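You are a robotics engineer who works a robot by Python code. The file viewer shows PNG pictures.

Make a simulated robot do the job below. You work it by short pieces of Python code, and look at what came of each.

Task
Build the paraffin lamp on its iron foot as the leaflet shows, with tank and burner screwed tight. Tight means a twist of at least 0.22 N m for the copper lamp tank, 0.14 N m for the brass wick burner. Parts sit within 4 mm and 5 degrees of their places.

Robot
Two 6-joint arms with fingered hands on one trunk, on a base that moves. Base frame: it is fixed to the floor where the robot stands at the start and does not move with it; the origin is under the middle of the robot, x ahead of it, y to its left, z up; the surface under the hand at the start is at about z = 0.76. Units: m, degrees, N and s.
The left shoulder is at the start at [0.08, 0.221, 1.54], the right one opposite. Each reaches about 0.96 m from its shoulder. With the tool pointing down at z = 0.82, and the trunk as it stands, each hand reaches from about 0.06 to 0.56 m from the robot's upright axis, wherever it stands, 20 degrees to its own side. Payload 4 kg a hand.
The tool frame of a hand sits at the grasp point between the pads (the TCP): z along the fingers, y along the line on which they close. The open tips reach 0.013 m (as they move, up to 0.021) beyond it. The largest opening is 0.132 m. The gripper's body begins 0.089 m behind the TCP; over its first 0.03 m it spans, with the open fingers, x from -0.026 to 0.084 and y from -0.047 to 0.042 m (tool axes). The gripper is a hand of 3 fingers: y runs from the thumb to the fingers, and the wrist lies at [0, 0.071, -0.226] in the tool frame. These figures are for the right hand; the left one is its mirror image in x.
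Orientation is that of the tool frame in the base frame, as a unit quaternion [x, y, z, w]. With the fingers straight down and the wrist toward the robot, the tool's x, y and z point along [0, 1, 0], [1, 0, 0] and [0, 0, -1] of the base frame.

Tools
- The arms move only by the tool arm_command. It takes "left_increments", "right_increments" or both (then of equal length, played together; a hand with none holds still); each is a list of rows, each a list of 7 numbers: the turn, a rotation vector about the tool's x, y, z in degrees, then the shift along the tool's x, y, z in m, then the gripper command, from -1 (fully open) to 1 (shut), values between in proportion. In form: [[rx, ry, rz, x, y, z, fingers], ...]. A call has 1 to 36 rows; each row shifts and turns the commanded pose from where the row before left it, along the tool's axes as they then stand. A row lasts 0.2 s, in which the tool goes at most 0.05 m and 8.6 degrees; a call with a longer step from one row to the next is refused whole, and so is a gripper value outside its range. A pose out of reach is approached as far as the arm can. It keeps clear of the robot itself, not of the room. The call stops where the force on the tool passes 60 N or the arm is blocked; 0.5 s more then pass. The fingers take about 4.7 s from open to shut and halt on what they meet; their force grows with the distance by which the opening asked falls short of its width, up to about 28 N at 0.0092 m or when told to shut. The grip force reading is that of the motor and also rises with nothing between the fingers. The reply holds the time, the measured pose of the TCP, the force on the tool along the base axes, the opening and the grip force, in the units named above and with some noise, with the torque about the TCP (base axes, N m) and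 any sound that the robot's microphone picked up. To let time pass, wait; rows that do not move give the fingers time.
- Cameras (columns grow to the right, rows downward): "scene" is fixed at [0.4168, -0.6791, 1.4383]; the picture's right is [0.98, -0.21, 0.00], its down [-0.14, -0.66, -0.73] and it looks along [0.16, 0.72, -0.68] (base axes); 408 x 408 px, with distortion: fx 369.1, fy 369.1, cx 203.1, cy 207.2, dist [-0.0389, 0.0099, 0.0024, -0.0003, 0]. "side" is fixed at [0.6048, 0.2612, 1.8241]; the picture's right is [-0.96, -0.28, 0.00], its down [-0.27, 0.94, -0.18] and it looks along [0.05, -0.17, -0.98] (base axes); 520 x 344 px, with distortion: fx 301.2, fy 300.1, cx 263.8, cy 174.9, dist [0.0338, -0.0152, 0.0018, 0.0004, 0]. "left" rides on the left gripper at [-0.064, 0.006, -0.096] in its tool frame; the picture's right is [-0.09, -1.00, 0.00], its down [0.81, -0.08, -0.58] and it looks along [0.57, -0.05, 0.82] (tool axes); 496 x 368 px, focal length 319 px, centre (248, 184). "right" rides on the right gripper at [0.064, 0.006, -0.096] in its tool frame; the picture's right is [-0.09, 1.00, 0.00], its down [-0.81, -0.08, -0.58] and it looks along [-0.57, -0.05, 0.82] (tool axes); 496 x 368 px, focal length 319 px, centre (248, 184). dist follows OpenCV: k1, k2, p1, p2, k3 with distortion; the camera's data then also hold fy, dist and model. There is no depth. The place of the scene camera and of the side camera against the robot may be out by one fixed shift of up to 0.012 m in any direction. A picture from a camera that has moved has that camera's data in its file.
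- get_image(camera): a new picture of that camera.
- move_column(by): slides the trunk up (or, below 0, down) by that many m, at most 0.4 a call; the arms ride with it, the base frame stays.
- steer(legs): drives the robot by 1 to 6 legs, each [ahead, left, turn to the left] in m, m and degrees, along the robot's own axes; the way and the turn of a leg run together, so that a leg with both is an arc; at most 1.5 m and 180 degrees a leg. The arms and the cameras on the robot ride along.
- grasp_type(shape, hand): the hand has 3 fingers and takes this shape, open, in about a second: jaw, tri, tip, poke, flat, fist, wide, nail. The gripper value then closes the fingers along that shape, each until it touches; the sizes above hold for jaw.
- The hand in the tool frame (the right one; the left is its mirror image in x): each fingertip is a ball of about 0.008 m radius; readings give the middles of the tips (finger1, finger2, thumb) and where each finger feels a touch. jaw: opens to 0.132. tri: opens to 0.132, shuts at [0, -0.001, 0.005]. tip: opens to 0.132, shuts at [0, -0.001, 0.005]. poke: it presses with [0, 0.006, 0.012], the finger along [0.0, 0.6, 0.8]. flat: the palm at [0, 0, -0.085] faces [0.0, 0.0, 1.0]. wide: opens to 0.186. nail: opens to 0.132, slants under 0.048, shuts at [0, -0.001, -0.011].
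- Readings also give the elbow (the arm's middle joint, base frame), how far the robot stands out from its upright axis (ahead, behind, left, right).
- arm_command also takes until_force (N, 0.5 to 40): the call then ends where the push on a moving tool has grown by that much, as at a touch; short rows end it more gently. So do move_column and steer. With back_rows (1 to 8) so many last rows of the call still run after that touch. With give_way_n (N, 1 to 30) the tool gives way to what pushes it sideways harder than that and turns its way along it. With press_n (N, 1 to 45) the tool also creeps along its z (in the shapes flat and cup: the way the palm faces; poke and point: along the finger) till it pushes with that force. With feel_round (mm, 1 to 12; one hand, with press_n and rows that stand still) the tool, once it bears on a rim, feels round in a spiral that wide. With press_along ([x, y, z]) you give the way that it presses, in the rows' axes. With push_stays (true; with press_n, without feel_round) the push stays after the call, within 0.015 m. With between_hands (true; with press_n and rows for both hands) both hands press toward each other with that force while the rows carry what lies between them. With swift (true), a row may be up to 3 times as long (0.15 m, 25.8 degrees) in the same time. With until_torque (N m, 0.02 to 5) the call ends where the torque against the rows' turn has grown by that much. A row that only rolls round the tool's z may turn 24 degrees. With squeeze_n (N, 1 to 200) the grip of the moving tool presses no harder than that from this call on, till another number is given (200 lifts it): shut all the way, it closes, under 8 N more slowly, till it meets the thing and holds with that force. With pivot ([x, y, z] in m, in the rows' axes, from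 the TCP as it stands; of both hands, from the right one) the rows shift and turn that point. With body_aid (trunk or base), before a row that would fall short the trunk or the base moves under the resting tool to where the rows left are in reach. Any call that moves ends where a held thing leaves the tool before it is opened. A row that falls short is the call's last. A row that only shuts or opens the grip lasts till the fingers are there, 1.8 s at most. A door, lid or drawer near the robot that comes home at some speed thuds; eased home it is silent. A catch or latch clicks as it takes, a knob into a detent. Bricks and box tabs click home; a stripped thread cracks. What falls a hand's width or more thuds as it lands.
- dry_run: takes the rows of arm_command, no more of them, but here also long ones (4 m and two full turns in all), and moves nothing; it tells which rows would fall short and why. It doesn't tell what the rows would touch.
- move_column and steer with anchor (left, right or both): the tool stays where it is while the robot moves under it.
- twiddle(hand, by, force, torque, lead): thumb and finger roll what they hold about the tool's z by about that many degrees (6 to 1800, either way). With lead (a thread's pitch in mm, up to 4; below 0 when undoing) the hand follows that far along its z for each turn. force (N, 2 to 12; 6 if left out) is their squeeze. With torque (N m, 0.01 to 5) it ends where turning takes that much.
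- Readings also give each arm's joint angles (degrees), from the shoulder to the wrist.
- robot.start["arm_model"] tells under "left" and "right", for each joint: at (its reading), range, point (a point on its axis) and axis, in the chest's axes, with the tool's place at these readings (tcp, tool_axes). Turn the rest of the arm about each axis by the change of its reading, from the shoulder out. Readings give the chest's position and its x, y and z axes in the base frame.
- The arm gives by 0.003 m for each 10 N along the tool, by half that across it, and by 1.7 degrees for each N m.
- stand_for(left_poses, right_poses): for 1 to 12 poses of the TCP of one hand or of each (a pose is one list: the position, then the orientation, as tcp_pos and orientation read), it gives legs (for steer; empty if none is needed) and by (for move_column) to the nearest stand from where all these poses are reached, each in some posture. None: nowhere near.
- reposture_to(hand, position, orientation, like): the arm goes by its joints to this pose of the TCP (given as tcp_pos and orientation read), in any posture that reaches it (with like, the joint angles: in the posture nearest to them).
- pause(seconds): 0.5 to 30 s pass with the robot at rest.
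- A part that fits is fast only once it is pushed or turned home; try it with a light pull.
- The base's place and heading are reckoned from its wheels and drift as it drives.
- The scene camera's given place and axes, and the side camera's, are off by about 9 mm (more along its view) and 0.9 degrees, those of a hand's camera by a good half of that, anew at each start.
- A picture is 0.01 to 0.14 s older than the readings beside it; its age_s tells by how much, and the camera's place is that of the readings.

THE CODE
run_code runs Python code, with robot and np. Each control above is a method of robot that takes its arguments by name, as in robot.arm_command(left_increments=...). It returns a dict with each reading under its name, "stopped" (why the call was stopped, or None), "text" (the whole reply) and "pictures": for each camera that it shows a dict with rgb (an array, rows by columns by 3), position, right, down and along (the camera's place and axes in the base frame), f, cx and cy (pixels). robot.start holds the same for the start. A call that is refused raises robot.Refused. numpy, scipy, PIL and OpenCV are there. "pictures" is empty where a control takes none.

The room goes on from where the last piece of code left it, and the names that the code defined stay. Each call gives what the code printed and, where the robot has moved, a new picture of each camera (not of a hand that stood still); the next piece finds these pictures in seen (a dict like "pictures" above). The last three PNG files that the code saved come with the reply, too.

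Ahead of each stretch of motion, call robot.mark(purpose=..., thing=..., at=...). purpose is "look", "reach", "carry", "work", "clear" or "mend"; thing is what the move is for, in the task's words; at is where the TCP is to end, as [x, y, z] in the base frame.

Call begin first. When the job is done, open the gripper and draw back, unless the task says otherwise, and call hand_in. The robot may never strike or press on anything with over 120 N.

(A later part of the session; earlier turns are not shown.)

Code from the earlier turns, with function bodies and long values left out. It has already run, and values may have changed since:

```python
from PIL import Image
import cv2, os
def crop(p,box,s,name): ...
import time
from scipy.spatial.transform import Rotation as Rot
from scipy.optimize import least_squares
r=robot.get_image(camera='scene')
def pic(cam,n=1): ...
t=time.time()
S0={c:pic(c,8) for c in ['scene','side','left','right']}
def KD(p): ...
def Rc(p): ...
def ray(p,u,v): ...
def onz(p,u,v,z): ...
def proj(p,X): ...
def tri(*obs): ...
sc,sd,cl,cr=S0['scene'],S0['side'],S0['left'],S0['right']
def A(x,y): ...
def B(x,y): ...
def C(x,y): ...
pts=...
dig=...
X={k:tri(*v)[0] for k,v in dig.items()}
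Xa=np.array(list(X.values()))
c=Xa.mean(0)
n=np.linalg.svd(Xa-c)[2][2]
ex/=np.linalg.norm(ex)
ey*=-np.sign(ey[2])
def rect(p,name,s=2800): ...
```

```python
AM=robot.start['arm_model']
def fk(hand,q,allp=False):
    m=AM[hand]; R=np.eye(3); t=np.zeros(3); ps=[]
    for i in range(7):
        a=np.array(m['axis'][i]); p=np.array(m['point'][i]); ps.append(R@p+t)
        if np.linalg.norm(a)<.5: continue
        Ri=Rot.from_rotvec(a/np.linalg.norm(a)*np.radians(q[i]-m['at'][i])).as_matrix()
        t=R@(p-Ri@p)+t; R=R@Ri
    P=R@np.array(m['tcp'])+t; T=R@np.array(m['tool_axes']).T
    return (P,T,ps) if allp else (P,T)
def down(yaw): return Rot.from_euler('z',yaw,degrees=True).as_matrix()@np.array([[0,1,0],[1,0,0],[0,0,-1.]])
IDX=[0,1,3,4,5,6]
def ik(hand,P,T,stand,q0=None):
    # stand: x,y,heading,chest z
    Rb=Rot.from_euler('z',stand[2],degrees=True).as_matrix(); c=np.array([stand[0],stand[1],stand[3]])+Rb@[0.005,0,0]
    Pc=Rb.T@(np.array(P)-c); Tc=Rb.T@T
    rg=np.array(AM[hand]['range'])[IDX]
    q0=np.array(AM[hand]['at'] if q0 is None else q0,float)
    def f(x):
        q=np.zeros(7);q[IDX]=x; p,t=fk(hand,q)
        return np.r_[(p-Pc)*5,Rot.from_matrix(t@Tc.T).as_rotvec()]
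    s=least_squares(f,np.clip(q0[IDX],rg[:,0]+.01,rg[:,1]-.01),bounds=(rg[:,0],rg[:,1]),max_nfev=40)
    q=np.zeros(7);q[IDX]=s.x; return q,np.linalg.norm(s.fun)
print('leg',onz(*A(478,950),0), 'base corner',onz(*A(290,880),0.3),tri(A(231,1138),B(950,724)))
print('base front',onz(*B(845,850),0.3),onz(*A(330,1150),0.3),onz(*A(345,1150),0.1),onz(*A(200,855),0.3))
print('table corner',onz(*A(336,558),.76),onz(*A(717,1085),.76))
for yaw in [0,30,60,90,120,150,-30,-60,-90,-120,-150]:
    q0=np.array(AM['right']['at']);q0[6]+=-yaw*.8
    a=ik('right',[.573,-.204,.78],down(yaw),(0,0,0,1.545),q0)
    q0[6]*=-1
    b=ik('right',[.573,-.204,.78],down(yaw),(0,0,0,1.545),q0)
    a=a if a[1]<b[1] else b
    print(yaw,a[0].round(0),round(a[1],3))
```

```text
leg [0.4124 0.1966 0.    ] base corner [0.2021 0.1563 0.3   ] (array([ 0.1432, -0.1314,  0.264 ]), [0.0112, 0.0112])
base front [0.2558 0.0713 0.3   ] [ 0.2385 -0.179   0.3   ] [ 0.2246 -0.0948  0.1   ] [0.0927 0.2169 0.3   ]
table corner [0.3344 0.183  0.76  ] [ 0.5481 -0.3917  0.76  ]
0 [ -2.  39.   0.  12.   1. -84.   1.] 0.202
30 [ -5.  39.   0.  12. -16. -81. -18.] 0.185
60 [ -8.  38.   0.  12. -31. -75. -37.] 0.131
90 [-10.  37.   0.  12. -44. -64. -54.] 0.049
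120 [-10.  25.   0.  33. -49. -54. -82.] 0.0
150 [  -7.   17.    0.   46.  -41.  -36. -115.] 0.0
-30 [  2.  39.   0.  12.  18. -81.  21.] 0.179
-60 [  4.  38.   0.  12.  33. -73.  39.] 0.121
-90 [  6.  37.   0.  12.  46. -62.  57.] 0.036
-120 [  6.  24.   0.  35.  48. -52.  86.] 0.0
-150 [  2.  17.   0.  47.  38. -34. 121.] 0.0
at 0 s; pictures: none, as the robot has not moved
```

```python
def ik2(hand,P,yaw,stand,T=None):
    q0=np.array([0,40,0,45,0,-70,0.]); y=(yaw-stand[2]+180)%360-180
    s=1 if hand=='right' else -1
    q0[6]=-y*.7*s; q0[4]=-np.sign(y)*40*s
    return ik(hand,P,down(yaw) if T is None else T,stand,q0)
T_={'cup':[.573,-.204,.78],'stem':[.479,-.037,.82],'white':[.557,.103,.78],'tank':[.601,-.286,.85],'burner':[.453,.055,.81],'ring':[.647,-.025,.76],'chim':[.646,.121,.93],'shade':[.736,-.185,.88],
'rod0':[.707,.48,.81],'rod1':[.707,.48,1.0],'rod2':[.707,.48,1.2],'rod3':[.707,.48,1.36]}
yaws=list(range(-165,181,15))
print(' '*12,''.join('%-8d'%y for y in yaws[::4]))
t=time.time()
for st in [(0.08,0.34,0,1.40),(0.08,0.34,0,1.28)]:
    print(st)
    for k,v in T_.items():
        print('%-12s'%k,' '.join('#' if ik2('right',v,y,st)[1]<1e-3 else '.' for y in yaws))
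print(time.time()-t)
```

```text
-165    -105    -45     15      75      135     
(0.08, 0.34, 0, 1.4)
cup          # # # # # # # # # # # # # # # # # # # # # . . #
stem         # # # # # . . . . . . . . . . # # # # # # . . #
white        # # # # # # # . . . . . . . . # # # # # # # # .
tank         # # # # # . . . . . . . # # # # # # # # . . . #
burner       # # # # # # . . . . . . . . . . # # # # # # . #
ring         # # # # # # # # # # # # # # # # # # # # # # . #
chim         # # # # # # . . . . . . . . . . . # # # # # # .
shade        # # # # . . . . . . . . . . . # # # # # # . . #
rod0         . . # # # # . . . . . . . . . . . . . . . . # .
rod1         . . # # # # # # # # . . . . . . . # # # # # # .
rod2         . . # # # # # . . . . . . . . . . . . . # # # .
rod3         . . . # # # . . . . . . . . . . . . . . . . # .
(0.08, 0.34, 0, 1.28)
cup          # # # # . . . . . . . . . . # # # # # # . . . #
stem         # # # . . . . . . . . . . . . . # # # # # . . #
white        # # # # # . . . . . . . . . . . . # # # # # # .
tank         # # # # . . . . . . . . . . # # # # # # . . . #
burner       # # # # . . . . . . . . . . . . . # # # # # . #
ring         # # # # # # . . . . . . . . . # # # # # # # . #
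chim         # # # # . . . . . . . . . . . . . . . # # # # .
shade        # # # # # # . . . . . . . # # # # # # # # . . #
rod0         . . # # # # # # # . . . . . . . . . . # # # # .
rod1         . . # # # # # # . . . . . . . . . . . . # # # .
rod2         . . . # # # . . . . . . . . . . . . . . . # # .
rod3         . . . # # # . . . . . . . . . . . . . . . # # .
18.0398006439209
at 0 s; pictures: none, as the robot has not moved
```

```python
from scipy.spatial.transform import Slerp
ST=dict(robot.start)
def upd(r,show=True,hands=('right',)):
    for k,v in r.items():
        if k!='pictures': ST[k]=v
    if show:
        print('stopped:',r.get('stopped'),'clock',r.get('clock'))
        for h in hands:
            P,R=pose(h)
            print(h,P,'yaw %.1f'%yawof(R),'z',R[:,2].round(3),'F',ST[h+'_ft_force'],'M',ST[h+'_moment'],'w',ST[h+'_width'],'gf',ST[h+'_grip_force']);print('  tips',ST[h+'_fingertips'],'q',ST[h+'_joint angles'])
        ex={k:v for k,v in r.items() if k not in robot.start}
        if ex: print('  extra',ex)
    return r
def pose(h='right'): return np.array(ST[h+'_tcp_pos'],float),Rot.from_quat(ST[h+'_orientation']).as_matrix()
def yawof(R): return np.degrees(np.arctan2(R[1,1],R[0,1]))
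def gw(w,full=0.132): return float(np.clip(1-2*w/full,-1,1))
def path(h,wps,step=0.04,ang=7.5,n=None,start=None,blend=0.03):
    P0,R0=pose(h) if start is None else start
    Ps=[P0]+[np.array(w[0],float) for w in wps]; Rs=Rot.from_matrix([R0]+[w[1] for w in wps])
    cost=[max(np.linalg.norm(Ps[i+1]-Ps[i])/step,np.degrees((Rs[i].inv()*Rs[i+1]).magnitude())/ang,1e-3) for i in range(len(wps))]
    s=np.r_[0,np.cumsum(cost)]
    if n is None: n=int(np.ceil(s[-1]+(1.0 if s[-1]>2 else 0)))
    v=np.ones(n)
    if n>2: v[0]=v[-1]=.5
    u=np.r_[0,np.cumsum(v)]/v.sum()*s[-1]; u[-1]=s[-1]
    P=np.array([np.interp(u,s,np.array(Ps)[:,j]) for j in range(3)]).T; R=Slerp(s,Rs)(u)
    return P,R
def rows(PR,g):
    P,R=PR; out=[]
    for i in range(len(P)-1):
        out.append([float(x) for x in np.r_[np.degrees((R[i].inv()*R[i+1]).as_rotvec()),R[i].inv().apply(P[i+1]-P[i]),g]])
    return out
def stand_now(): return (*ST['robot x, y, heading'],ST['chest position'][2])
def chk(h,PR,stand=None,q=None,every=2):
    q=ST[h+'_joint angles'] if q is None else q
    for i in range(len(PR[0])):
        q,e=ik(h,PR[0][i],PR[1][i].as_matrix(),stand or stand_now(),q)
        if i%every==0 or e>1e-3 or i==len(PR[0])-1: print(i,PR[0][i].round(3),q.round(0),round(e,3))
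    return q
for st in [(0.08,0.40,0,1.40),(0.08,0.40,0,1.55)]:
    print(st);print(' '*12,''.join('%-8d'%y for y in yaws[::4]))
    for k,v in T_.items():
        print('%-12s'%k,' '.join('#' if ik2('right',v,y,st)[1]<1e-3 else '.' for y in yaws))
for y in [30,40,50]:
  for z in [0.99,1.01]: print(y,z,ik2('right',[.574,-.203,z],y,(0,0,0,1.545)))
def sideR(az,pitch):
    z=np.array([np.cos(np.radians(az))*np.cos(np.radians(pitch)),np.sin(np.radians(az))*np.cos(np.radians(pitch)),-np.sin(np.radians(pitch))])
    x=np.array([-np.sin(np.radians(az)),np.cos(np.radians(az)),0]); return np.array([x,np.cross(z,x),z]).T
def camin(h,p,PR):
    P,R=PR; return R.T@(p['position']-P),Rc(p)@R
CAM0={h:camin(h,S0[h],pose(h)) for h in ['left','right']}; print(CAM0)
def vcam(h,P,R,C=None):
    t,M=(C or CAM0)[h]; W=M@R.T
    return dict(position=P+R@t,right=W[0],down=W[1],along=W[2],f=318.6,cx=248.,cy=184.)
for az,pt,Pl in [(-70,20,[.56,.68,1.0]),(-70,15,[.56,.68,1.0]),(-75,20,[.58,.69,1.02])]:
    Pl=np.array(Pl);Rl=sideR(az,pt)
    print(proj(vcam('left',Pl,Rl),[[.707,.48,z] for z in [.76,.9,1.0,1.1,1.2]]).round(0).tolist(),ik('left',Pl,Rl,(0.08,0.40,0,1.40)))
```

```text
(0.08, 0.4, 0, 1.4)
             -165    -105    -45     15      75      135     
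cup          # # # # # . . . . . . . # # # # # # # # . . . #
stem         # # # # . . . . . . . . . . # # # # # # # . . #
white        # # # # # # # . . . . . . . . # # # # # # # . #
tank         # # . . . . . . . . . . . . # # # # # # . . . #
burner       # # # # # . . . . . . . . . . # # # # # # # . #
ring         # # # # # # # # . . . . # # # # # # # # # # . #
chim         # # # # # . . . . . . . . . . . . # # # # # # .
shade        # # . . . . . . . . . . . . . . . # # # # . . #
rod0         . . # # # # # . . . . . . . . . . . . . # # # .
rod1         . . # # # # # # # . . . . . . . . . # # # # # .
rod2         . . # # # # . . . . . . . . . . . . . . . # # .
rod3         . . # # . . . . . . . . . . . . . . . . . . . .
(0.08, 0.4, 0, 1.55)
             -165    -105    -45     15      75      135     
cup          . . . . . . . . . . . . . . . . . . . . . . . .
stem         # # # # # # # # # # # # # # # # # # # # # . . #
white        # # # # # # # # # # # # # # # # # # # # # # # #
tank         . . . . . . . . . . . . . . . . . . . . . . . .
burner       # # # # # # # # # # # # # # # # # # # # # # . #
ring         . . . . . . . . . . . . . . . . . . . . . . . .
chim         # # # # # # # # . . . . . . # # # # # # # # # #
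shade        . . . . . . . . . . . . . . . . . . . . . . . .
rod0         . . . . . . . . . . . . . . . . . . . . . . . .
rod1         . . # # # # # # . . . . . . . . . . # # # # # .
rod2         . . # # # # # # . . . . . . . . . . . # # # # .
rod3         . . # # # # . . . . . . . . . . . . . . . # # .
30 0.99 (array([  -5.5323,   52.721 ,    0.    ,   15.2919,  -16.7763, -115.    ,
        -25.3457]), np.float64(0.2411891969047999))
30 1.01 (array([  -5.5654,   60.6145,    0.    ,    2.    ,  -16.1593, -111.249 ,
        -23.7311]), np.float64(0.2640018381257149))
40 0.99 (array([  -5.7087,   25.7474,    0.    ,   65.3957,  -25.5984, -115.    ,
        -44.5423]), np.float64(0.23726477609300392))
40 1.01 (array([  -5.5405,   23.0128,    0.    ,   72.4219,  -26.5953, -115.    ,
        -46.9455]), np.float64(0.2983944530020539))
50 0.99 (array([  -6.9382,   24.3098,    0.    ,   69.2065,  -30.6266, -115.    ,
        -54.2782]), np.float64(0.16177485874490172))
50 1.01 (array([  -6.7604,   22.7016,    0.    ,   74.3266,  -31.5822, -115.    ,
        -56.7845]), np.float64(0.218955718067057))
{'left': (array([-0.0628,  0.0056, -0.096 ]), array([[-0.0915, -0.9958,  0.0006],
       [ 0.8134, -0.0751, -0.5769],
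       [ 0.5745, -0.0524,  0.8169]])), 'right': (array([ 0.0642,  0.0064, -0.0964]), array([[-0.0911,  0.9958, -0.0013],
       [-0.8149, -0.0753, -0.5747],
       [-0.5724, -0.0513,  0.8183]]))}
[[354.0, 97.0], [253.0, 101.0], [164.0, 105.0], [56.0, 110.0], [-79.0, 116.0]] (array([  35.4524,    5.233 ,    0.    ,  108.8193,   34.4972, -115.    ,
        -90.0075]), np.float64(0.07574271185232478))
[[377.0, 102.0], [273.0, 104.0], [184.0, 105.0], [81.0, 106.0], [-41.0, 107.0]] (array([  36.8707,    5.6312,    0.    ,  106.0351,   38.9684, -115.    ,
        -90.2953]), np.float64(0.051312496525321626))
[[368.0, 96.0], [270.0, 100.0], [184.0, 104.0], [79.0, 109.0], [-51.0, 114.0]] (array([  34.7158,   10.3643,    0.    ,  104.2883,   35.8988, -115.    ,
        -93.0138]), np.float64(0.13475684341138333))
at 0 s; pictures: none, as the robot has not moved
```

```python
ys=list(range(0,181,10))
print('cup now, rel z'); print(' '*12,''.join('%-6d'%y for y in ys[::3]))
for dz in np.arange(-.42,-.75,-.03):
    print('%-12.2f'%dz,' '.join('#' if ik2('right',[.574,-.203,1.5+dz],y,(0,0,0,1.5))[1]<1e-3 else '.' for y in ys))
for st in [(0.09,0.34,0,1.45),(0.08,0.36,10,1.45)]:
    print(st);print(' '*12,''.join('%-6d'%y for y in ys[::3]))
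    for k,v in T_.items():
        print('%-12s'%k,' '.join('#' if ik2('right',v,y,st)[1]<1e-3 else '.' for y in ys))
for az,pt,Pl in [(-75,15,[.57,.69,.96]),(-75,10,[.57,.69,.96]),(-80,10,[.60,.70,.96]),(-80,5,[.60,.70,.95])]:
    Pl=np.array(Pl);Rl=sideR(az,pt)
    print(proj(vcam('left',Pl,Rl),[[.707,.48,z] for z in [.76,.9,1.0,1.1,1.2]]).round(0).tolist(),ik('left',Pl,Rl,(0.09,0.34,0,1.45)))
for az,pt in [(-70,45),(-50,45),(-30,45),(-30,60)]:
    print(az,pt,ik('left',[.68,.515,.785],sideR(az,pt),(0.09,0.34,0,1.45)))
```

```text
cup now, rel z
             0     30    60    90    120   150   180   
-0.42        . . . . . . . . . . # # # # # # # # .
-0.45        . . . . . . . . . . # # # # # # # # .
-0.48        . . . . . . . . . # # # # # # # # # .
-0.51        . . . . . . . . # # # # # # # # # # .
-0.54        . . . . . . . . # # # # # # # # # # .
-0.57        . . . . . . . # # # # # # # # # # # .
-0.60        . . . . . . # # # # # # # # # # # # .
-0.63        . . . . # # # # # # # # # # # # # # .
-0.66        # # # # # # # # # # # # # # # # # # .
-0.69        . . . . # # # # # # # # # # # # # # .
-0.72        . . . . . . . # # # # # # # # # # # .
-0.75        . . . . . . . . . . # # # # # # # # .
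(0.09, 0.34, 0, 1.45)
             0     30    60    90    120   150   180   
cup          . # # # # # # # # # # # # # . . . . #
stem         . . . . # # # # # # # # # # # . . . #
white        . . . . # # # # # # # # # # # # # # .
tank         . . . # # # # # # # # # # # . . . . #
burner       . . . . . # # # # # # # # # # # # . #
ring         . . . # # # # # # # # # # # # # . . #
chim         . . . . . . . . # # # # # # # # # # .
shade        . . . . . . . . # # # # # # # . . . #
rod0         . . . . . . . . . . . . . . . . . . .
rod1         . . . . . . . . . . # # # # # # # # .
rod2         . . . . . . . . . . . . . # # # # # .
rod3         . . . . . . . . . . . . . . . . # # .
(0.08, 0.36, 10, 1.45)
             0     30    60    90    120   150   180   
cup          . # # # # # # # # # # # # # . . . . .
stem         . . . # # # # # # # # # # # # . . . .
white        . . . . # # # # # # # # # # # # # . .
tank         . . . # # # # # # # # # # . . . . . .
burner       . . . . # # # # # # # # # # # # . . .
ring         # # # # # # # # # # # # # # # # . . .
chim         . . . . . . . . # # # # # # # # # . .
shade        . . . . . . . # # # # # # # # . . . .
rod0         . . . . . . . . . . . . . . # # # # #
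rod1         . . . . . . . . . . . # # # # # # # #
rod2         . . . . . . . . . . . . . . # # # # #
rod3         . . . . . . . . . . . . . . . . . . .
[[347.0, 109.0], [238.0, 111.0], [146.0, 113.0], [38.0, 114.0], [-91.0, 117.0]] (array([  42.8148,   14.4016,    0.    ,   80.707 ,   32.5284, -109.988 ,
       -110.4398]), np.float64(4.7838216227842215e-14))
[[369.0, 115.0], [257.0, 113.0], [166.0, 111.0], [64.0, 109.0], [-51.0, 107.0]] (array([  43.9083,   15.3517,    0.    ,   76.411 ,   36.5461, -109.6486,
       -111.732 ]), np.float64(1.5542168840303708e-12))
[[374.0, 107.0], [259.0, 105.0], [166.0, 103.0], [61.0, 100.0], [-58.0, 98.0]] (array([  41.3748,   23.2799,    0.    ,   64.7501,   35.1276, -108.0763,
       -116.1469]), np.float64(3.751830864456576e-10))
[[389.0, 113.0], [269.0, 107.0], [176.0, 102.0], [76.0, 96.0], [-32.0, 90.0]] (array([  42.1867,   25.3121,    0.    ,   56.7058,   38.3886, -106.065 ,
       -119.2307]), np.float64(4.6759799882042535e-15))
-70 45 (array([  6.9251,  17.3605,   0.    ,  60.8298,   4.9798, -77.3121,
       -77.9766]), np.float64(7.135976992413307e-09))
-50 45 (array([  4.9857,  11.038 ,   0.    ,  69.6448,   4.1798, -78.0491,
       -55.7534]), np.float64(2.2623749555864155e-11))
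-30 45 (array([  1.2646,   6.6418,   0.    ,  75.3147,   2.662 , -77.9011,
       -31.7287]), np.float64(9.478916244793395e-13))
-30 60 (array([ -2.4444,  14.396 ,   0.    ,  68.7134,  -4.5874, -92.1948,
       -27.3804]), np.float64(2.9427259466093354e-10))
at 0 s; pictures: none, as the robot has not moved
```

```python
PL=np.array([.505,.32,1.095]);RL=sideR(-78,8)
pl=path('left',[(PL,RL)]); n=len(pl[0])-1
pr=path('right',[([.574,-.203,.905],down(42))],n=n)
print(n); chk('left',pl); chk('right',pr)
r=robot.dry_run(left_increments=rows(pl,-1),right_increments=rows(pr,gw(.075)));print(r['text'])
```

```text
14
0 [0.728 0.221 1.012] [  -0.   38.    0.   55.    0. -104.   -0.] 0.0
2 [0.702 0.232 1.021] [   4.   29.    0.   70.    3. -106.  -12.] 0.0
4 [0.668 0.247 1.034] [  10.   21.    0.   82.    8. -105.  -28.] 0.0
6 [0.634 0.263 1.047] [  17.   16.    0.   88.   15. -104.  -45.] 0.0
8 [0.599 0.278 1.06 ] [  24.   14.    0.   90.   22. -104.  -62.] 0.0
10 [0.565 0.293 1.073] [  31.   14.    0.   88.   30. -106.  -79.] 0.0
12 [0.531 0.309 1.085] [  36.   15.    0.   84.   36. -110.  -95.] 0.0
14 [0.505 0.32  1.095] [  39.   17.    0.   80.   40. -113. -106.] 0.0
0 [ 0.635 -0.15   0.972] [  -6.   49.    0.   25.    5. -114.    7.] 0.0
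2 [ 0.628 -0.156  0.964] [  -6.   47.    0.   27.    1. -115.    2.] 0.002
3 [ 0.623 -0.16   0.959] [  -6.   46.    0.   28.   -1. -115.   -1.] 0.006
4 [ 0.618 -0.164  0.954] [  -7.   45.    0.   29.   -3. -115.   -5.] 0.01
5 [ 0.614 -0.168  0.948] [  -7.   44.    0.   31.   -5. -115.   -8.] 0.013
6 [ 0.609 -0.172  0.943] [  -7.   42.    0.   33.   -8. -115.  -12.] 0.014
7 [ 0.604 -0.176  0.938] [  -7.   41.    0.   35.  -10. -115.  -15.] 0.014
8 [ 0.6   -0.181  0.933] [  -7.   39.    0.   38.  -12. -115.  -19.] 0.011
9 [ 0.595 -0.185  0.928] [  -7.   37.    0.   40.  -14. -115.  -22.] 0.005
10 [ 0.59  -0.189  0.923] [  -7.   35.    0.   43.  -16. -115.  -26.] 0.0
12 [ 0.581 -0.197  0.913] [  -7.   32.    0.   46.  -21. -113.  -32.] 0.0
14 [ 0.574 -0.203  0.905] [  -7.   30.    0.   48.  -23. -111.  -37.] 0.0
right hand would fall short: row 4 (row 4: joint 5 at its end (1 is at the shoulder); short by 0.009 m and 3.0 degrees; another posture of the arm reaches the last pose; with body_aid the robot looks for a place from which the rows are in reach)
left fingertips at the last pose, as now bent (base frame): [[0.495, 0.302, 1.166], [0.518, 0.307, 1.167], [0.502, 0.326, 1.019]]
right fingertips at the last pose, as now bent (base frame): [[0.619, -0.145, 0.901], [0.636, -0.163, 0.901], [0.517, -0.253, 0.902]]
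at 0 s; pictures: scene, side
```

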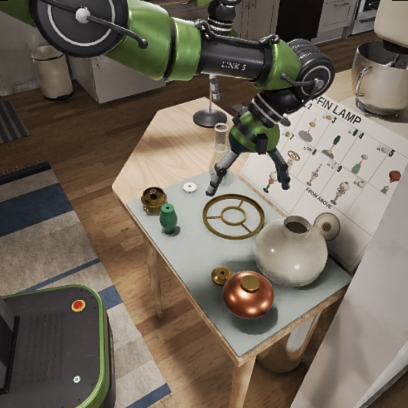

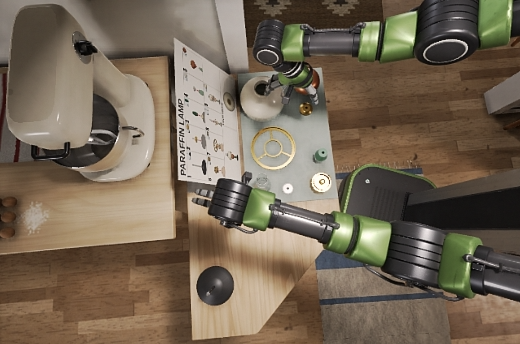

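```python
P,R=pr; u=(P[:,2]-P[0,2])/(P[-1,2]-P[0,2]); P[:,2]=P[0,2]+(P[-1,2]-P[0,2])*(1-(1-u)**1.6)
r=robot.dry_run(left_increments=rows(pl,-1),right_increments=rows(pr,gw(.075)));print(r['text'])
V={}
def snap(name,cams=('right',),n=4):
    V[name]={c:pic(c,n) for c in cams}
    for c in cams:
        if c in('left','right'): V[name][c]['tcp']=pose(c); V[name][c]['tips']=np.array(ST[c+'_fingertips'])
    return V[name]
for c in('left','right'): S0[c]['tcp']=pose(c); S0[c]['tips']=np.array(ST[c+'_fingertips'])
V['0']=S0
if 'fall short' not in r['text']:
    robot.mark(purpose='reach',thing='brass cup',at=[.574,-.203,.78])
    r=upd(robot.arm_command(left_increments=rows(pl,-1),right_increments=rows(pr,gw(.075))),hands=('left','right'));print(r['text'])
    v=snap('cup1',('right','left','scene','side'))
    crop(v['right'],(0,0,496,368),2.5,'a.png')
```

```text
every row is in reach
left fingertips at the last pose, as now bent (base frame): [[0.495, 0.302, 1.166], [0.518, 0.307, 1.167], [0.502, 0.326, 1.019]]
right fingertips at the last pose, as now bent (base frame): [[0.619, -0.145, 0.901], [0.636, -0.163, 0.901], [0.517, -0.253, 0.902]]
stopped: None clock 4.5
left [0.5032 0.3199 1.093 ] yaw -81.0 z [ 0.209 -0.968 -0.14 ] F [-0.8, -0.1, -0.1] M [0.0, 0.03, -0.01] w 0.1319 gf 0.1
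  tips [[-0.0119, 0.0739, 0.0051], [0.012, 0.0739, 0.0048], [-0.0005, -0.0742, 0.0043]] q [39.2, 16.1, 0.0, 80.6, 40.3, -112.6, -106.7]
right [ 0.5729 -0.2023  0.9066] yaw 42.1 z [-0.     0.004 -1.   ] F [-0.6, 0.5, -0.9] M [0.06, -0.03, -0.02] w 0.075 gf 0.0
  tips [[0.0119, 0.046, 0.0056], [-0.0122, 0.0464, 0.006], [0.0003, -0.0459, 0.0042]] q [-6.7, 29.6, 0.0, 49.3, -23.4, -111.3, -37.6]
  extra {"left joints allow a turn about the tool's z of": [70.0, 0.0], "right joints allow a turn about the tool's z of": [20.0, -130.0]}
clock: 4.5
left_tcp_pos: [0.5032, 0.3199, 1.093]
left_orientation: [0.751, 0.077, 0.072, 0.652]
left_ft_force: [-0.8, -0.1, -0.1]
left_moment: [0.0, 0.03, -0.01]
left_width: 0.1319
left_grip_force: 0.1
left_shape: jaw
left_fingertips: [[-0.0119, 0.0739, 0.0051], [0.012, 0.0739, 0.0048], [-0.0005, -0.0742, 0.0043]]
left_joint angles: [39.2, 16.1, 0.0, 80.6, 40.3, -112.6, -106.7]
left_elbow: [0.1891, 0.3123, 1.1916]
right_tcp_pos: [0.5729, -0.2023, 0.9066]
right_orientation: [0.406, 0.914, 0.002, -0.001]
right_ft_force: [-0.6, 0.5, -0.9]
right_moment: [0.06, -0.03, -0.02]
right_width: 0.075
right_grip_force: 0.0
right_shape: jaw
right_fingertips: [[0.0119, 0.046, 0.0056], [-0.0122, 0.0464, 0.006], [0.0003, -0.0459, 0.0042]]
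right_joint angles: [-6.7, 29.6, 0.0, 49.3, -23.4, -111.3, -37.6]
right_elbow: [0.2978, -0.1965, 1.2328]
left joints allow a turn about the tool's z of: [70.0, 0.0]
right joints allow a turn about the tool's z of: [20.0, -130.0]
trunk travel left (down, up): [-0.793, 0.047]
robot x, y, heading: [0.0014, -0.0019, 0.3]
stands out: [0.685, 0.29, 0.594, 0.299]
chest position: [0.0038, 0.0005, 1.5446]
chest axes: [[1.0, 0.0, -0.0027], [0.0, 1.0, -0.0008], [0.0027, 0.0008, 1.0]]
at 4 s; pictures: scene, right, left, side, a.png
```

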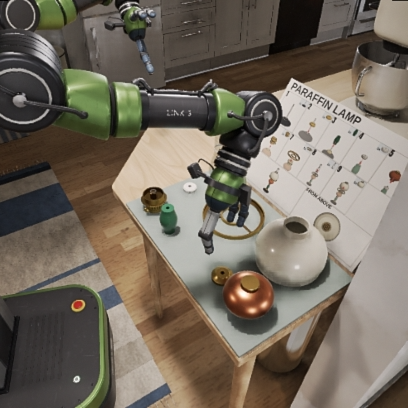

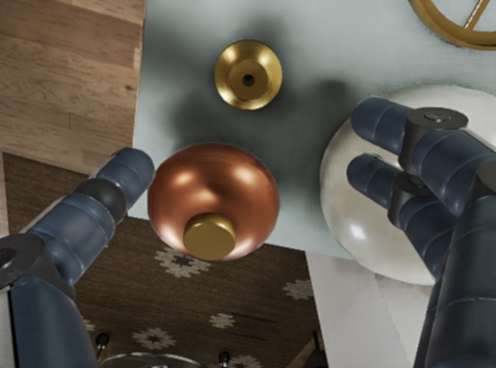

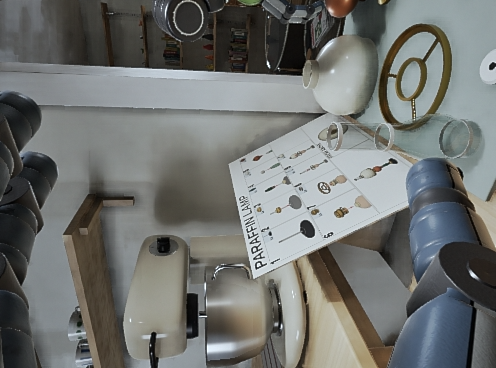

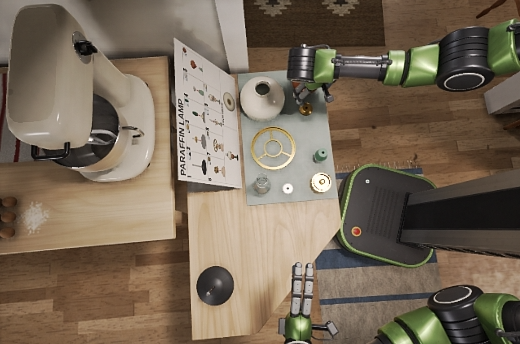

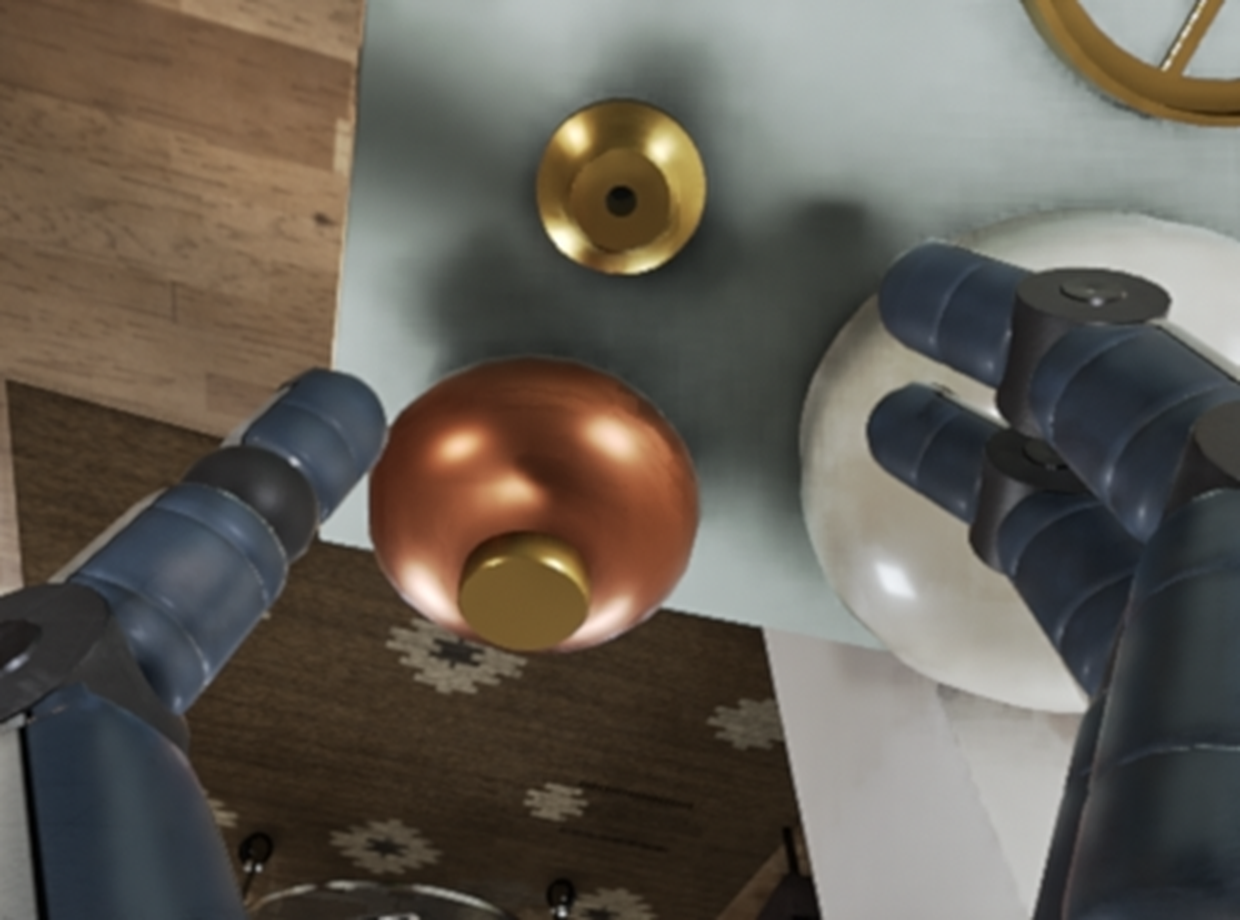

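```python
for i in range(4):
    p=robot.get_image(camera='right')['pictures']['right']; print(p['position'],p['along'],p['right'])
def show(p,box,s,name,curves=(),rot=0,gamma=1.0):
    a=p['rgb'] if gamma==1 else (255*(p['rgb']/255.)**gamma).astype(np.uint8)
    im=Image.fromarray(a).crop(box); im=np.array(im.resize((int(im.width*s),int(im.height*s)),Image.BICUBIC))
    for c in curves:
        for u,v in (proj(p,c)-np.array(box[:2]))*s:
            if abs(u)<5000 and abs(v)<5000: cv2.circle(im,(int(u),int(v)),1,(255,0,0),-1)
    Image.fromarray(np.ascontiguousarray(np.rot90(im,rot))).save(name)
def circ(c,r,n=60,R=np.eye(3)):
    a=np.linspace(0,2*np.pi,n,endpoint=False); return np.array(c)+r*np.c_[np.cos(a),np.sin(a),0*a]@R.T
def sph(p,c,r):
    d=c-p['position'];L=np.linalg.norm(d);d/=L;x=np.cross(d,[.3,.2,.9]);x/=np.linalg.norm(x)
    return circ(c,r/np.sqrt(1-(r/L)**2),50,np.array([x,np.cross(d,x),d]).T)
p=V['cup1']['right'];P,R=p['tcp']
show(p,(60,20,460,280),3.5,'a.png',[sph(p,P+R@t,.008) for t in p['tips']],gamma=.6)
show(V['cup1']['left'],(220,0,496,290),5,'b.png',rot=-1)
show(p,(200,25,300,125),10,'c.png',gamma=.7)
print(tri((cr,140+324/6,60+355/6),(p,621/2.5,201/2.5)),tri((cr,140+553/6,60+1030/6),(p,524/2.5,604/2.5)))
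```

```text
[ 0.5325 -0.1532  1.003 ] [ 0.3434 -0.4607 -0.8184] [0.802  0.5972 0.0004]
[ 0.5325 -0.1532  1.003 ] [ 0.3434 -0.4607 -0.8184] [0.802  0.5972 0.0004]
[ 0.5325 -0.1532  1.003 ] [ 0.3434 -0.4607 -0.8184] [0.802  0.5972 0.0004]
[ 0.5325 -0.1532  1.003 ] [ 0.3434 -0.4607 -0.8184] [0.802  0.5972 0.0004]
(array([ 0.5755, -0.2103,  0.7702]), [0.0, 0.0]) (array([ 0.6066, -0.297 ,  0.8445]), [0.0006, 0.0006])
at 4 s; pictures: a.png, b.png, c.png
```

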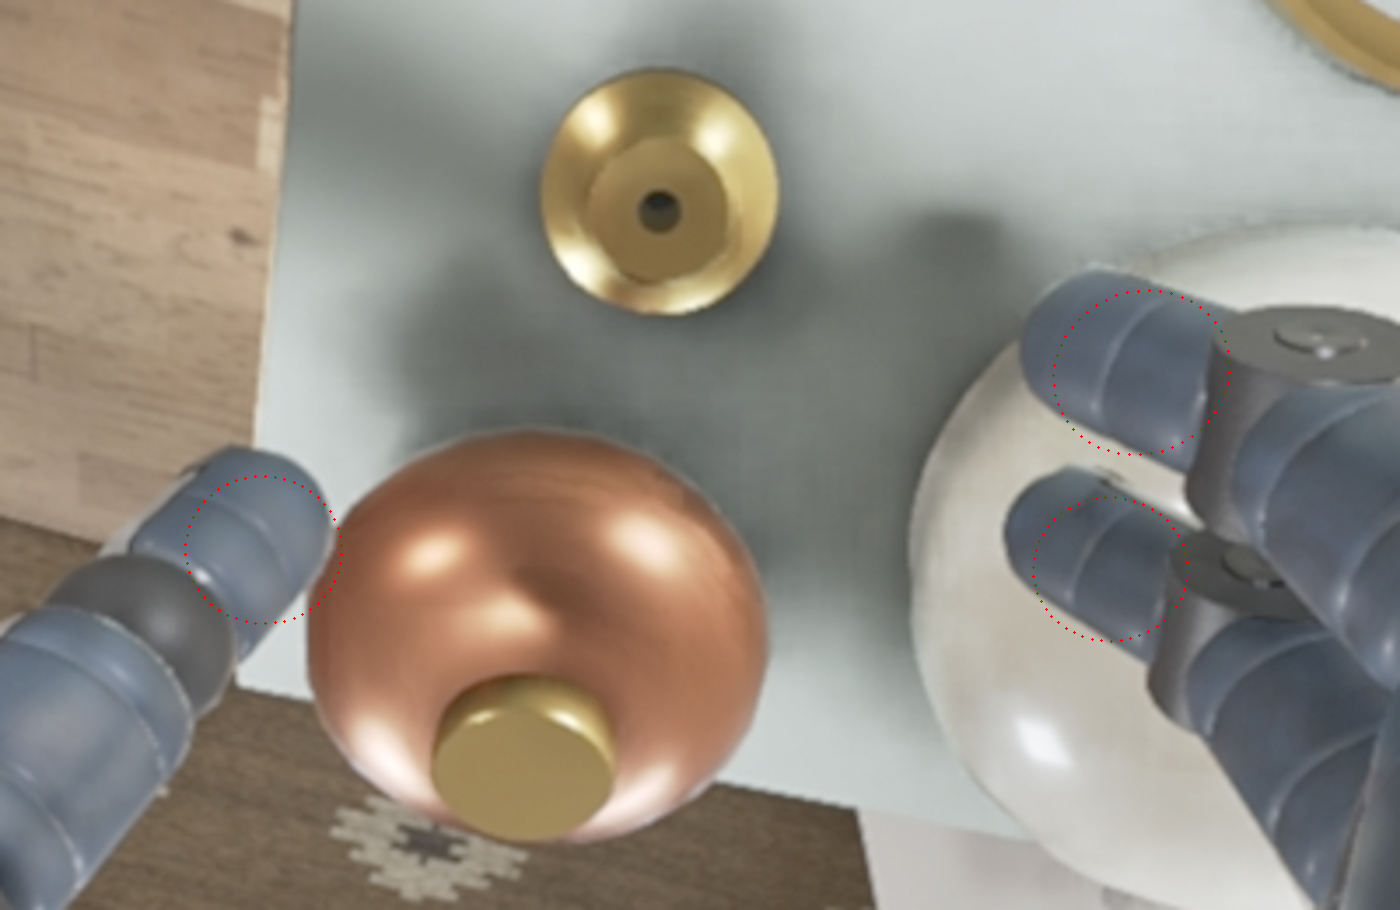

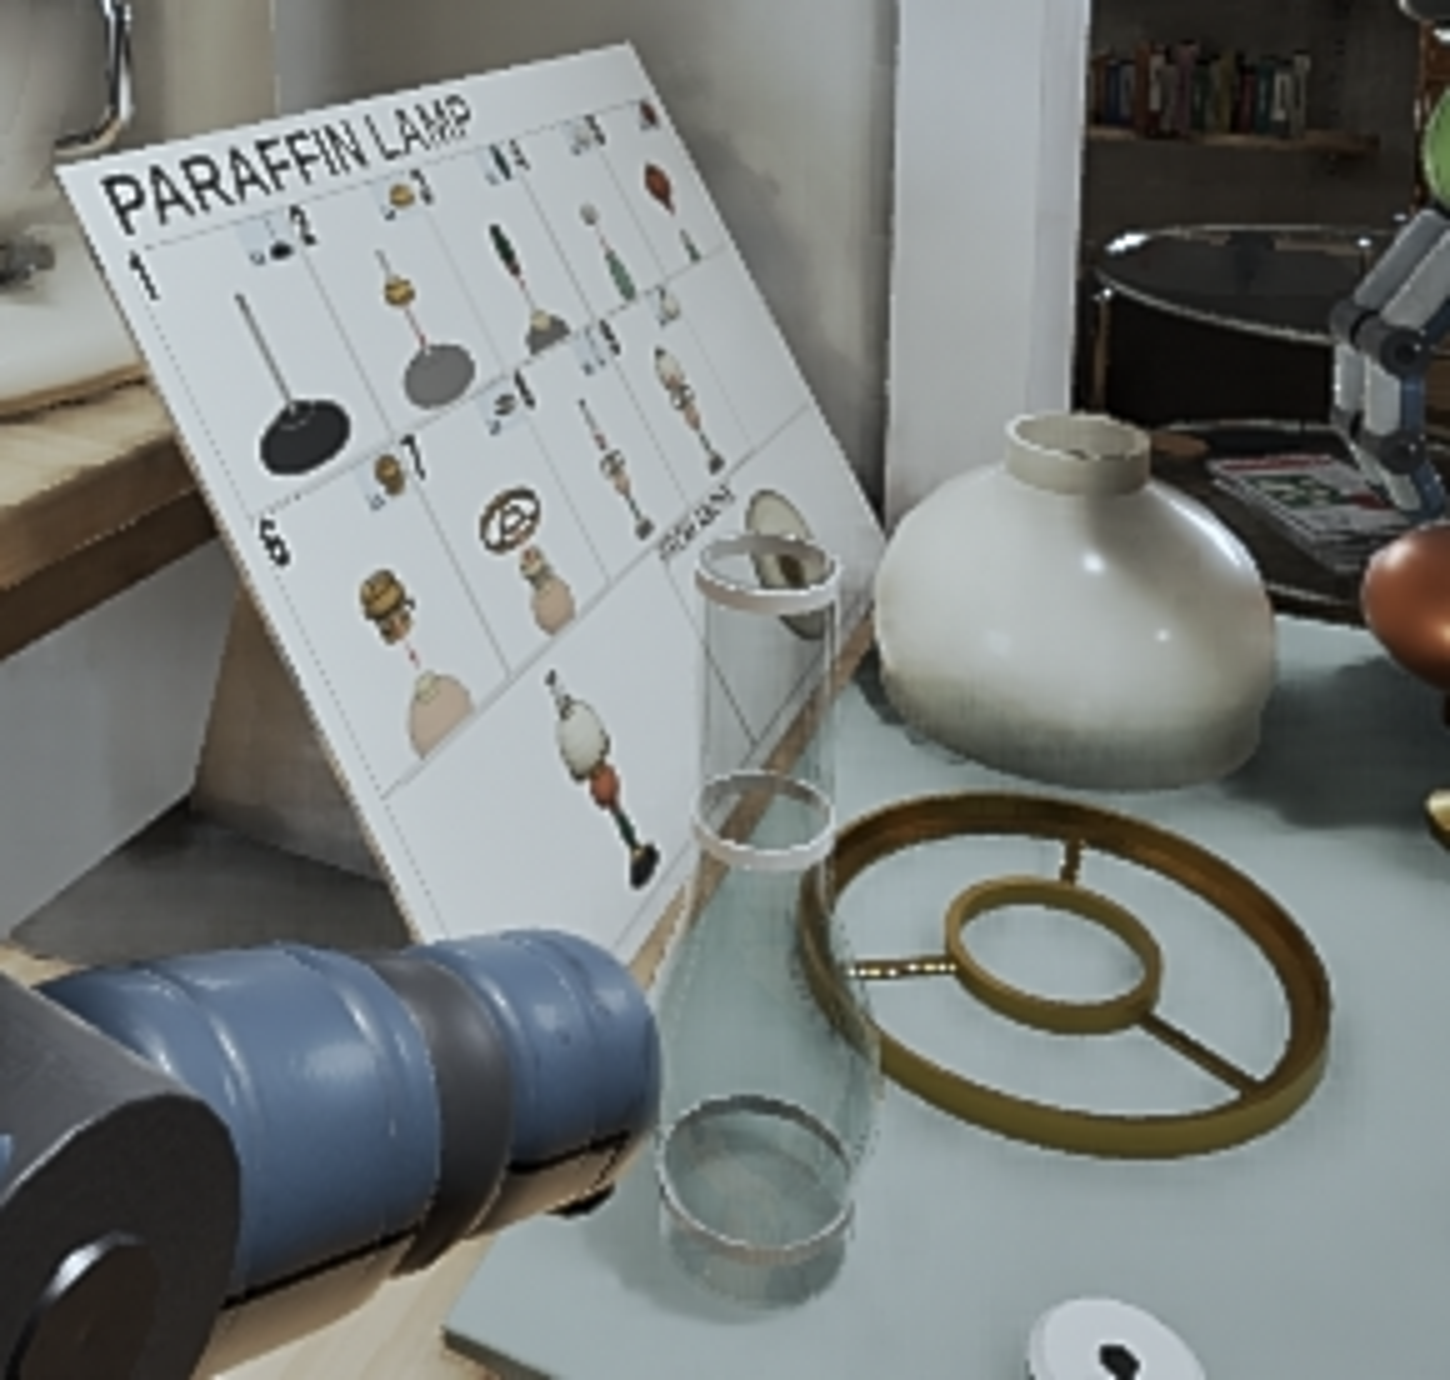

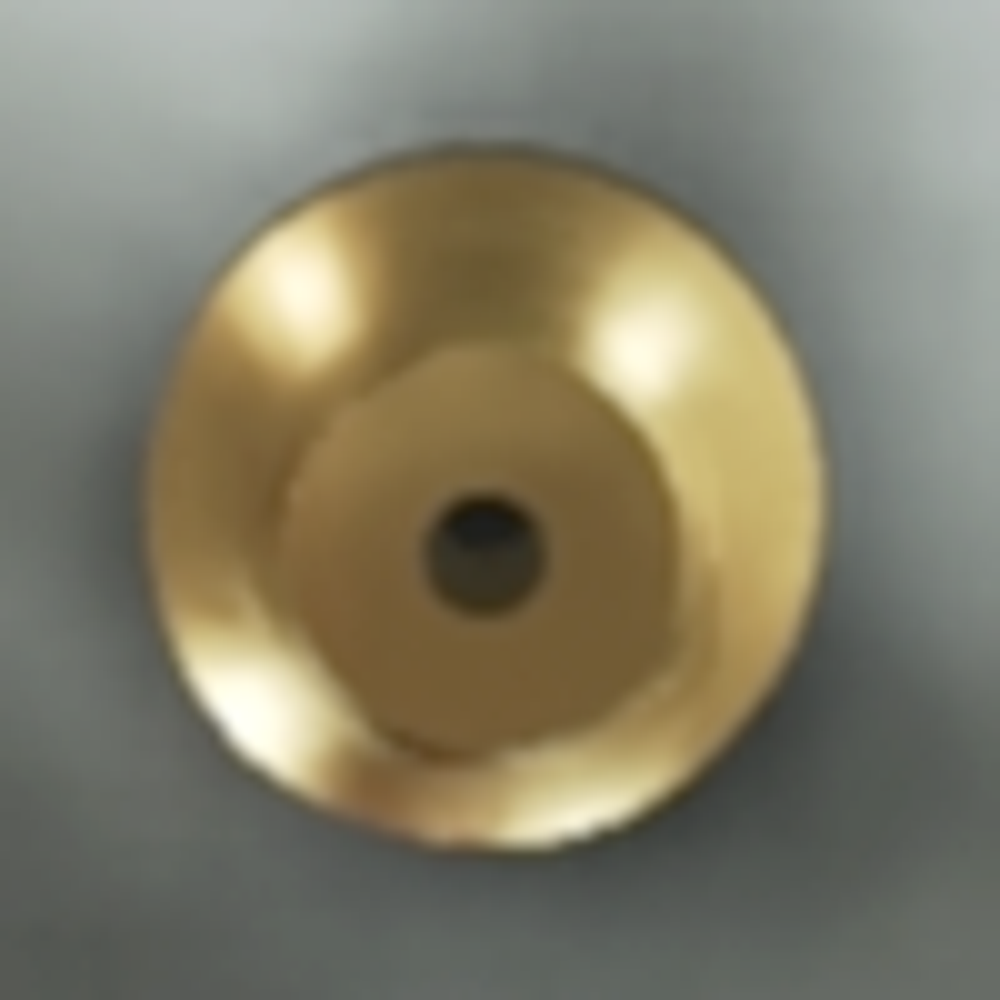

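```python
OBS={}  # point -> list of (view,cam,u,v,sigma)
def ob(pt,view,cam,u,v,s=.6): OBS.setdefault(pt,[]).append((view,cam,u,v,s))
nm={id(sc):'scene',id(sd):'side',id(cl):'left',id(cr):'right'}
for k,o in {**pts,**{'d'+a:b for a,b in dig.items()}}.items():
    if k in('leaf bl','leaf br','tank top'): continue
    for p,u,v in o:
        if k=='mat c1' and p is cr: continue
        if k=='cup hole' and p is cr: u,v=140+324/6,60+355/6
        ob(k,'0',nm[id(p)],u,v,.4 if 'hole' in k else .8)
ob('cup hole','cup1','right',248.5,80.4,.3)
ob('tank top','0','right',140+553/6,60+1030/6);ob('tank top','cup1','right',60+522/3.5,20+779/3.5);ob('tank top','0','scene',751/3,848/3)
for k,(x,y) in {'shade top':(1079,434),'chim top':(768,563),'white hole':(1119,1362),'d2':(301,226),'d3':(421,188),'d4':(529,158),'d5':(622,131),'d7':(412,457),'d8':(523,391),'d9':(615,338)}.items(): ob(k,'cup1','left',220+y/5,290-x/5,.8)
p=V['cup1']['right'];P,R=p['tcp']
FIX=[(P+R@t,'cup1','right',*(proj(p,P+R@t)[0]+[-5.9,-6.3]),1.5) for t in p['tips']]
sift=cv2.SIFT_create(contrastThreshold=.02)
def match(a,b,cam,tol=.006):
    ks=[]
    for v in(a,b):
        g=cv2.cvtColor(V[v][cam]['rgb'],cv2.COLOR_RGB2GRAY); g=cv2.createCLAHE(2,(4,4)).apply(g); ks.append(sift.detectAndCompute(g,None))
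    n=0
    for m,m2 in cv2.BFMatcher().knnMatch(ks[0][1],ks[1][1],k=2):
        if m.distance<.7*m2.distance:
            x=np.array(ks[0][0][m.queryIdx].pt)+.25;y=np.array(ks[1][0][m.trainIdx].pt)+.25
            if np.linalg.norm(x-y)<3 or ks[0][0][m.queryIdx].size>9: continue
            X,e=tri((V[a][cam],*x),(V[b][cam],*y))
            if e[0]<tol and (abs(X[2])<.08 or abs(X[2]-.755)<.012):
                k='s_%s_%s_%d'%(a,b,n);ob(k,a,cam,*x,.7);ob(k,b,cam,*y,.7);n+=1
    return n
print(match('0','cup1','right'))
CAMS=['right','left','scene','side'];ERR={c:np.zeros(6) for c in CAMS};DR=np.zeros(3);POST=set()
def cor(p,c,E=None):
    e=(E or ERR)[c];M=Rc(p);q=dict(p);q['position']=p['position']+M.T@e[:3]
    q['right'],q['down'],q['along']=Rot.from_rotvec(e[3:]).as_matrix()@M;return q
def drift(X,d): return Rot.from_rotvec([0,0,d[2]]).apply(X-[.085,.38,0])+[.085+d[0],.38+d[1],0]
from scipy.sparse import lil_matrix
def BA(pr=True):
    global PT,DR
    ks=[k for k in OBS if len(OBS[k])>1]
    X0=[tri(*[(cor(V[v][c],c),u,w) for v,c,u,w,s in OBS[k]])[0] for k in ks]
    G={}
    for i,k in enumerate(ks):
        for v,c,u,w,s in OBS[k]: G.setdefault((v,c),[]).append((i,u,w,s))
    G={k:np.array(g) for k,g in G.items()}
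    fl=[i for i,k in enumerate(ks) if k.startswith('s_') and abs(X0[i][2])<.1]
    def f(x):
        E={c:x[6*i:6*i+6] for i,c in enumerate(CAMS)};d=x[24:27];X=x[27:].reshape(-1,3);res=[]
        for (v,c),g in G.items():
            Y=X[g[:,0].astype(int)]
            if v in POST and c in('left','right'): Y=drift(Y,d)
            r=((proj(cor(V[v][c],c,E),Y)-g[:,1:3])/g[:,3:4]).ravel(); res.append(np.sign(r)*np.sqrt(4*np.log1p(r*r/4)))
        for Y,v,c,u,w,s in FIX: res.append((proj(cor(V[v][c],c,E),Y)[0]-[u,w])/s)
        for c in CAMS: res.append(E[c]/(np.array([.005,.005,.008,.009,.009,.009])*(.6 if c in('left','right') else 1.5)))
        res.append(d/[.02,.02,.03]);res.append((X[fl,2]-.003)/.02)
        return np.concatenate(res)
    s=least_squares(f,np.r_[np.concatenate([ERR[c] for c in CAMS]),DR,np.ravel(X0)],x_scale='jac',max_nfev=25)
    sd_=np.sqrt(np.diag(np.linalg.pinv(s.jac.T@s.jac)))
    for i,c in enumerate(CAMS):
        ERR[c]=s.x[6*i:6*i+6]; print(c,ERR[c],sd_[6*i:6*i+6])
    DR=s.x[24:27];print('drift',DR,'cost',s.cost,len(s.fun))
    PT=dict(zip(ks,s.x[27:].reshape(-1,3)))
    if pr:
        for i,k in enumerate(ks):
            if not k.startswith(('s_','d')): print(k,drift(PT[k],DR),sd_[27+3*i:30+3*i])
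BA()
p=V['cup1']['left'];P,R=p['tcp'];q=cor(p,'left')
show(q,(0,60,496,280),3,'a.png',[sph(q,P+R@t,.008) for t in p['tips']],gamma=.6)
show(V['cup1']['scene'],(200,255,260,325),16,'b.png')
```

```text
56
right [ 0.0017  0.0018 -0.0002  0.0047 -0.0004 -0.0108] [0.0005 0.0004 0.0008 0.0008 0.0021 0.0033]
left [ 0.0035  0.0003 -0.0014  0.0088 -0.0043 -0.0009] [0.0022 0.0021 0.0035 0.0035 0.0037 0.0046]
scene [ 0.0111  0.0098  0.0051 -0.0018 -0.0048  0.0049] [0.0042 0.0044 0.0041 0.0049 0.0049 0.0051]
side [ 0.0014 -0.0044 -0.0006  0.0026  0.0014 -0.0012] [0.0054 0.0056 0.0053 0.0053 0.0053 0.004 ]
drift [-0.  0. -0.] cost 39.60878824607457 430
cup hole [ 0.5783 -0.2096  0.7765] [0.0004 0.0005 0.0014]
stem hole [ 0.4856 -0.0422  0.8365] [0.0013 0.0016 0.0022]
white hole [0.5643 0.0989 0.7752] [0.0014 0.0018 0.002 ]
burner top [0.4602 0.051  0.8166] [0.0021 0.0028 0.0035]
ring c [ 0.6546 -0.0304  0.7656] [0.002  0.0027 0.0037]
shade top [ 0.7412 -0.1892  0.8741] [0.0011 0.0011 0.0019]
chim top [0.6537 0.1166 0.9434] [0.0016 0.0022 0.0019]
rod base [0.7087 0.4813 0.7899] [0.0021 0.0046 0.0041]
rod top [0.7084 0.4759 0.913 ] [0.0021 0.0042 0.0029]
mat c1 [ 0.5653 -0.3903  0.7593] [0.0018 0.0021 0.0041]
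mat c2 [0.3864 0.0794 0.7628] [0.0025 0.003  0.004 ]
mat c3 [ 0.8614 -0.2727  0.7655] [0.0027 0.0025 0.004 ]
table c [0.7307 0.6616 0.7571] [0.0037 0.0064 0.0067]
table c2 [0.5354 0.5862 0.7568] [0.0035 0.0054 0.0059]
tank top [ 0.6079 -0.2965  0.8492] [0.0007 0.0009 0.0011]
at 4 s; pictures: a.png, b.png
```

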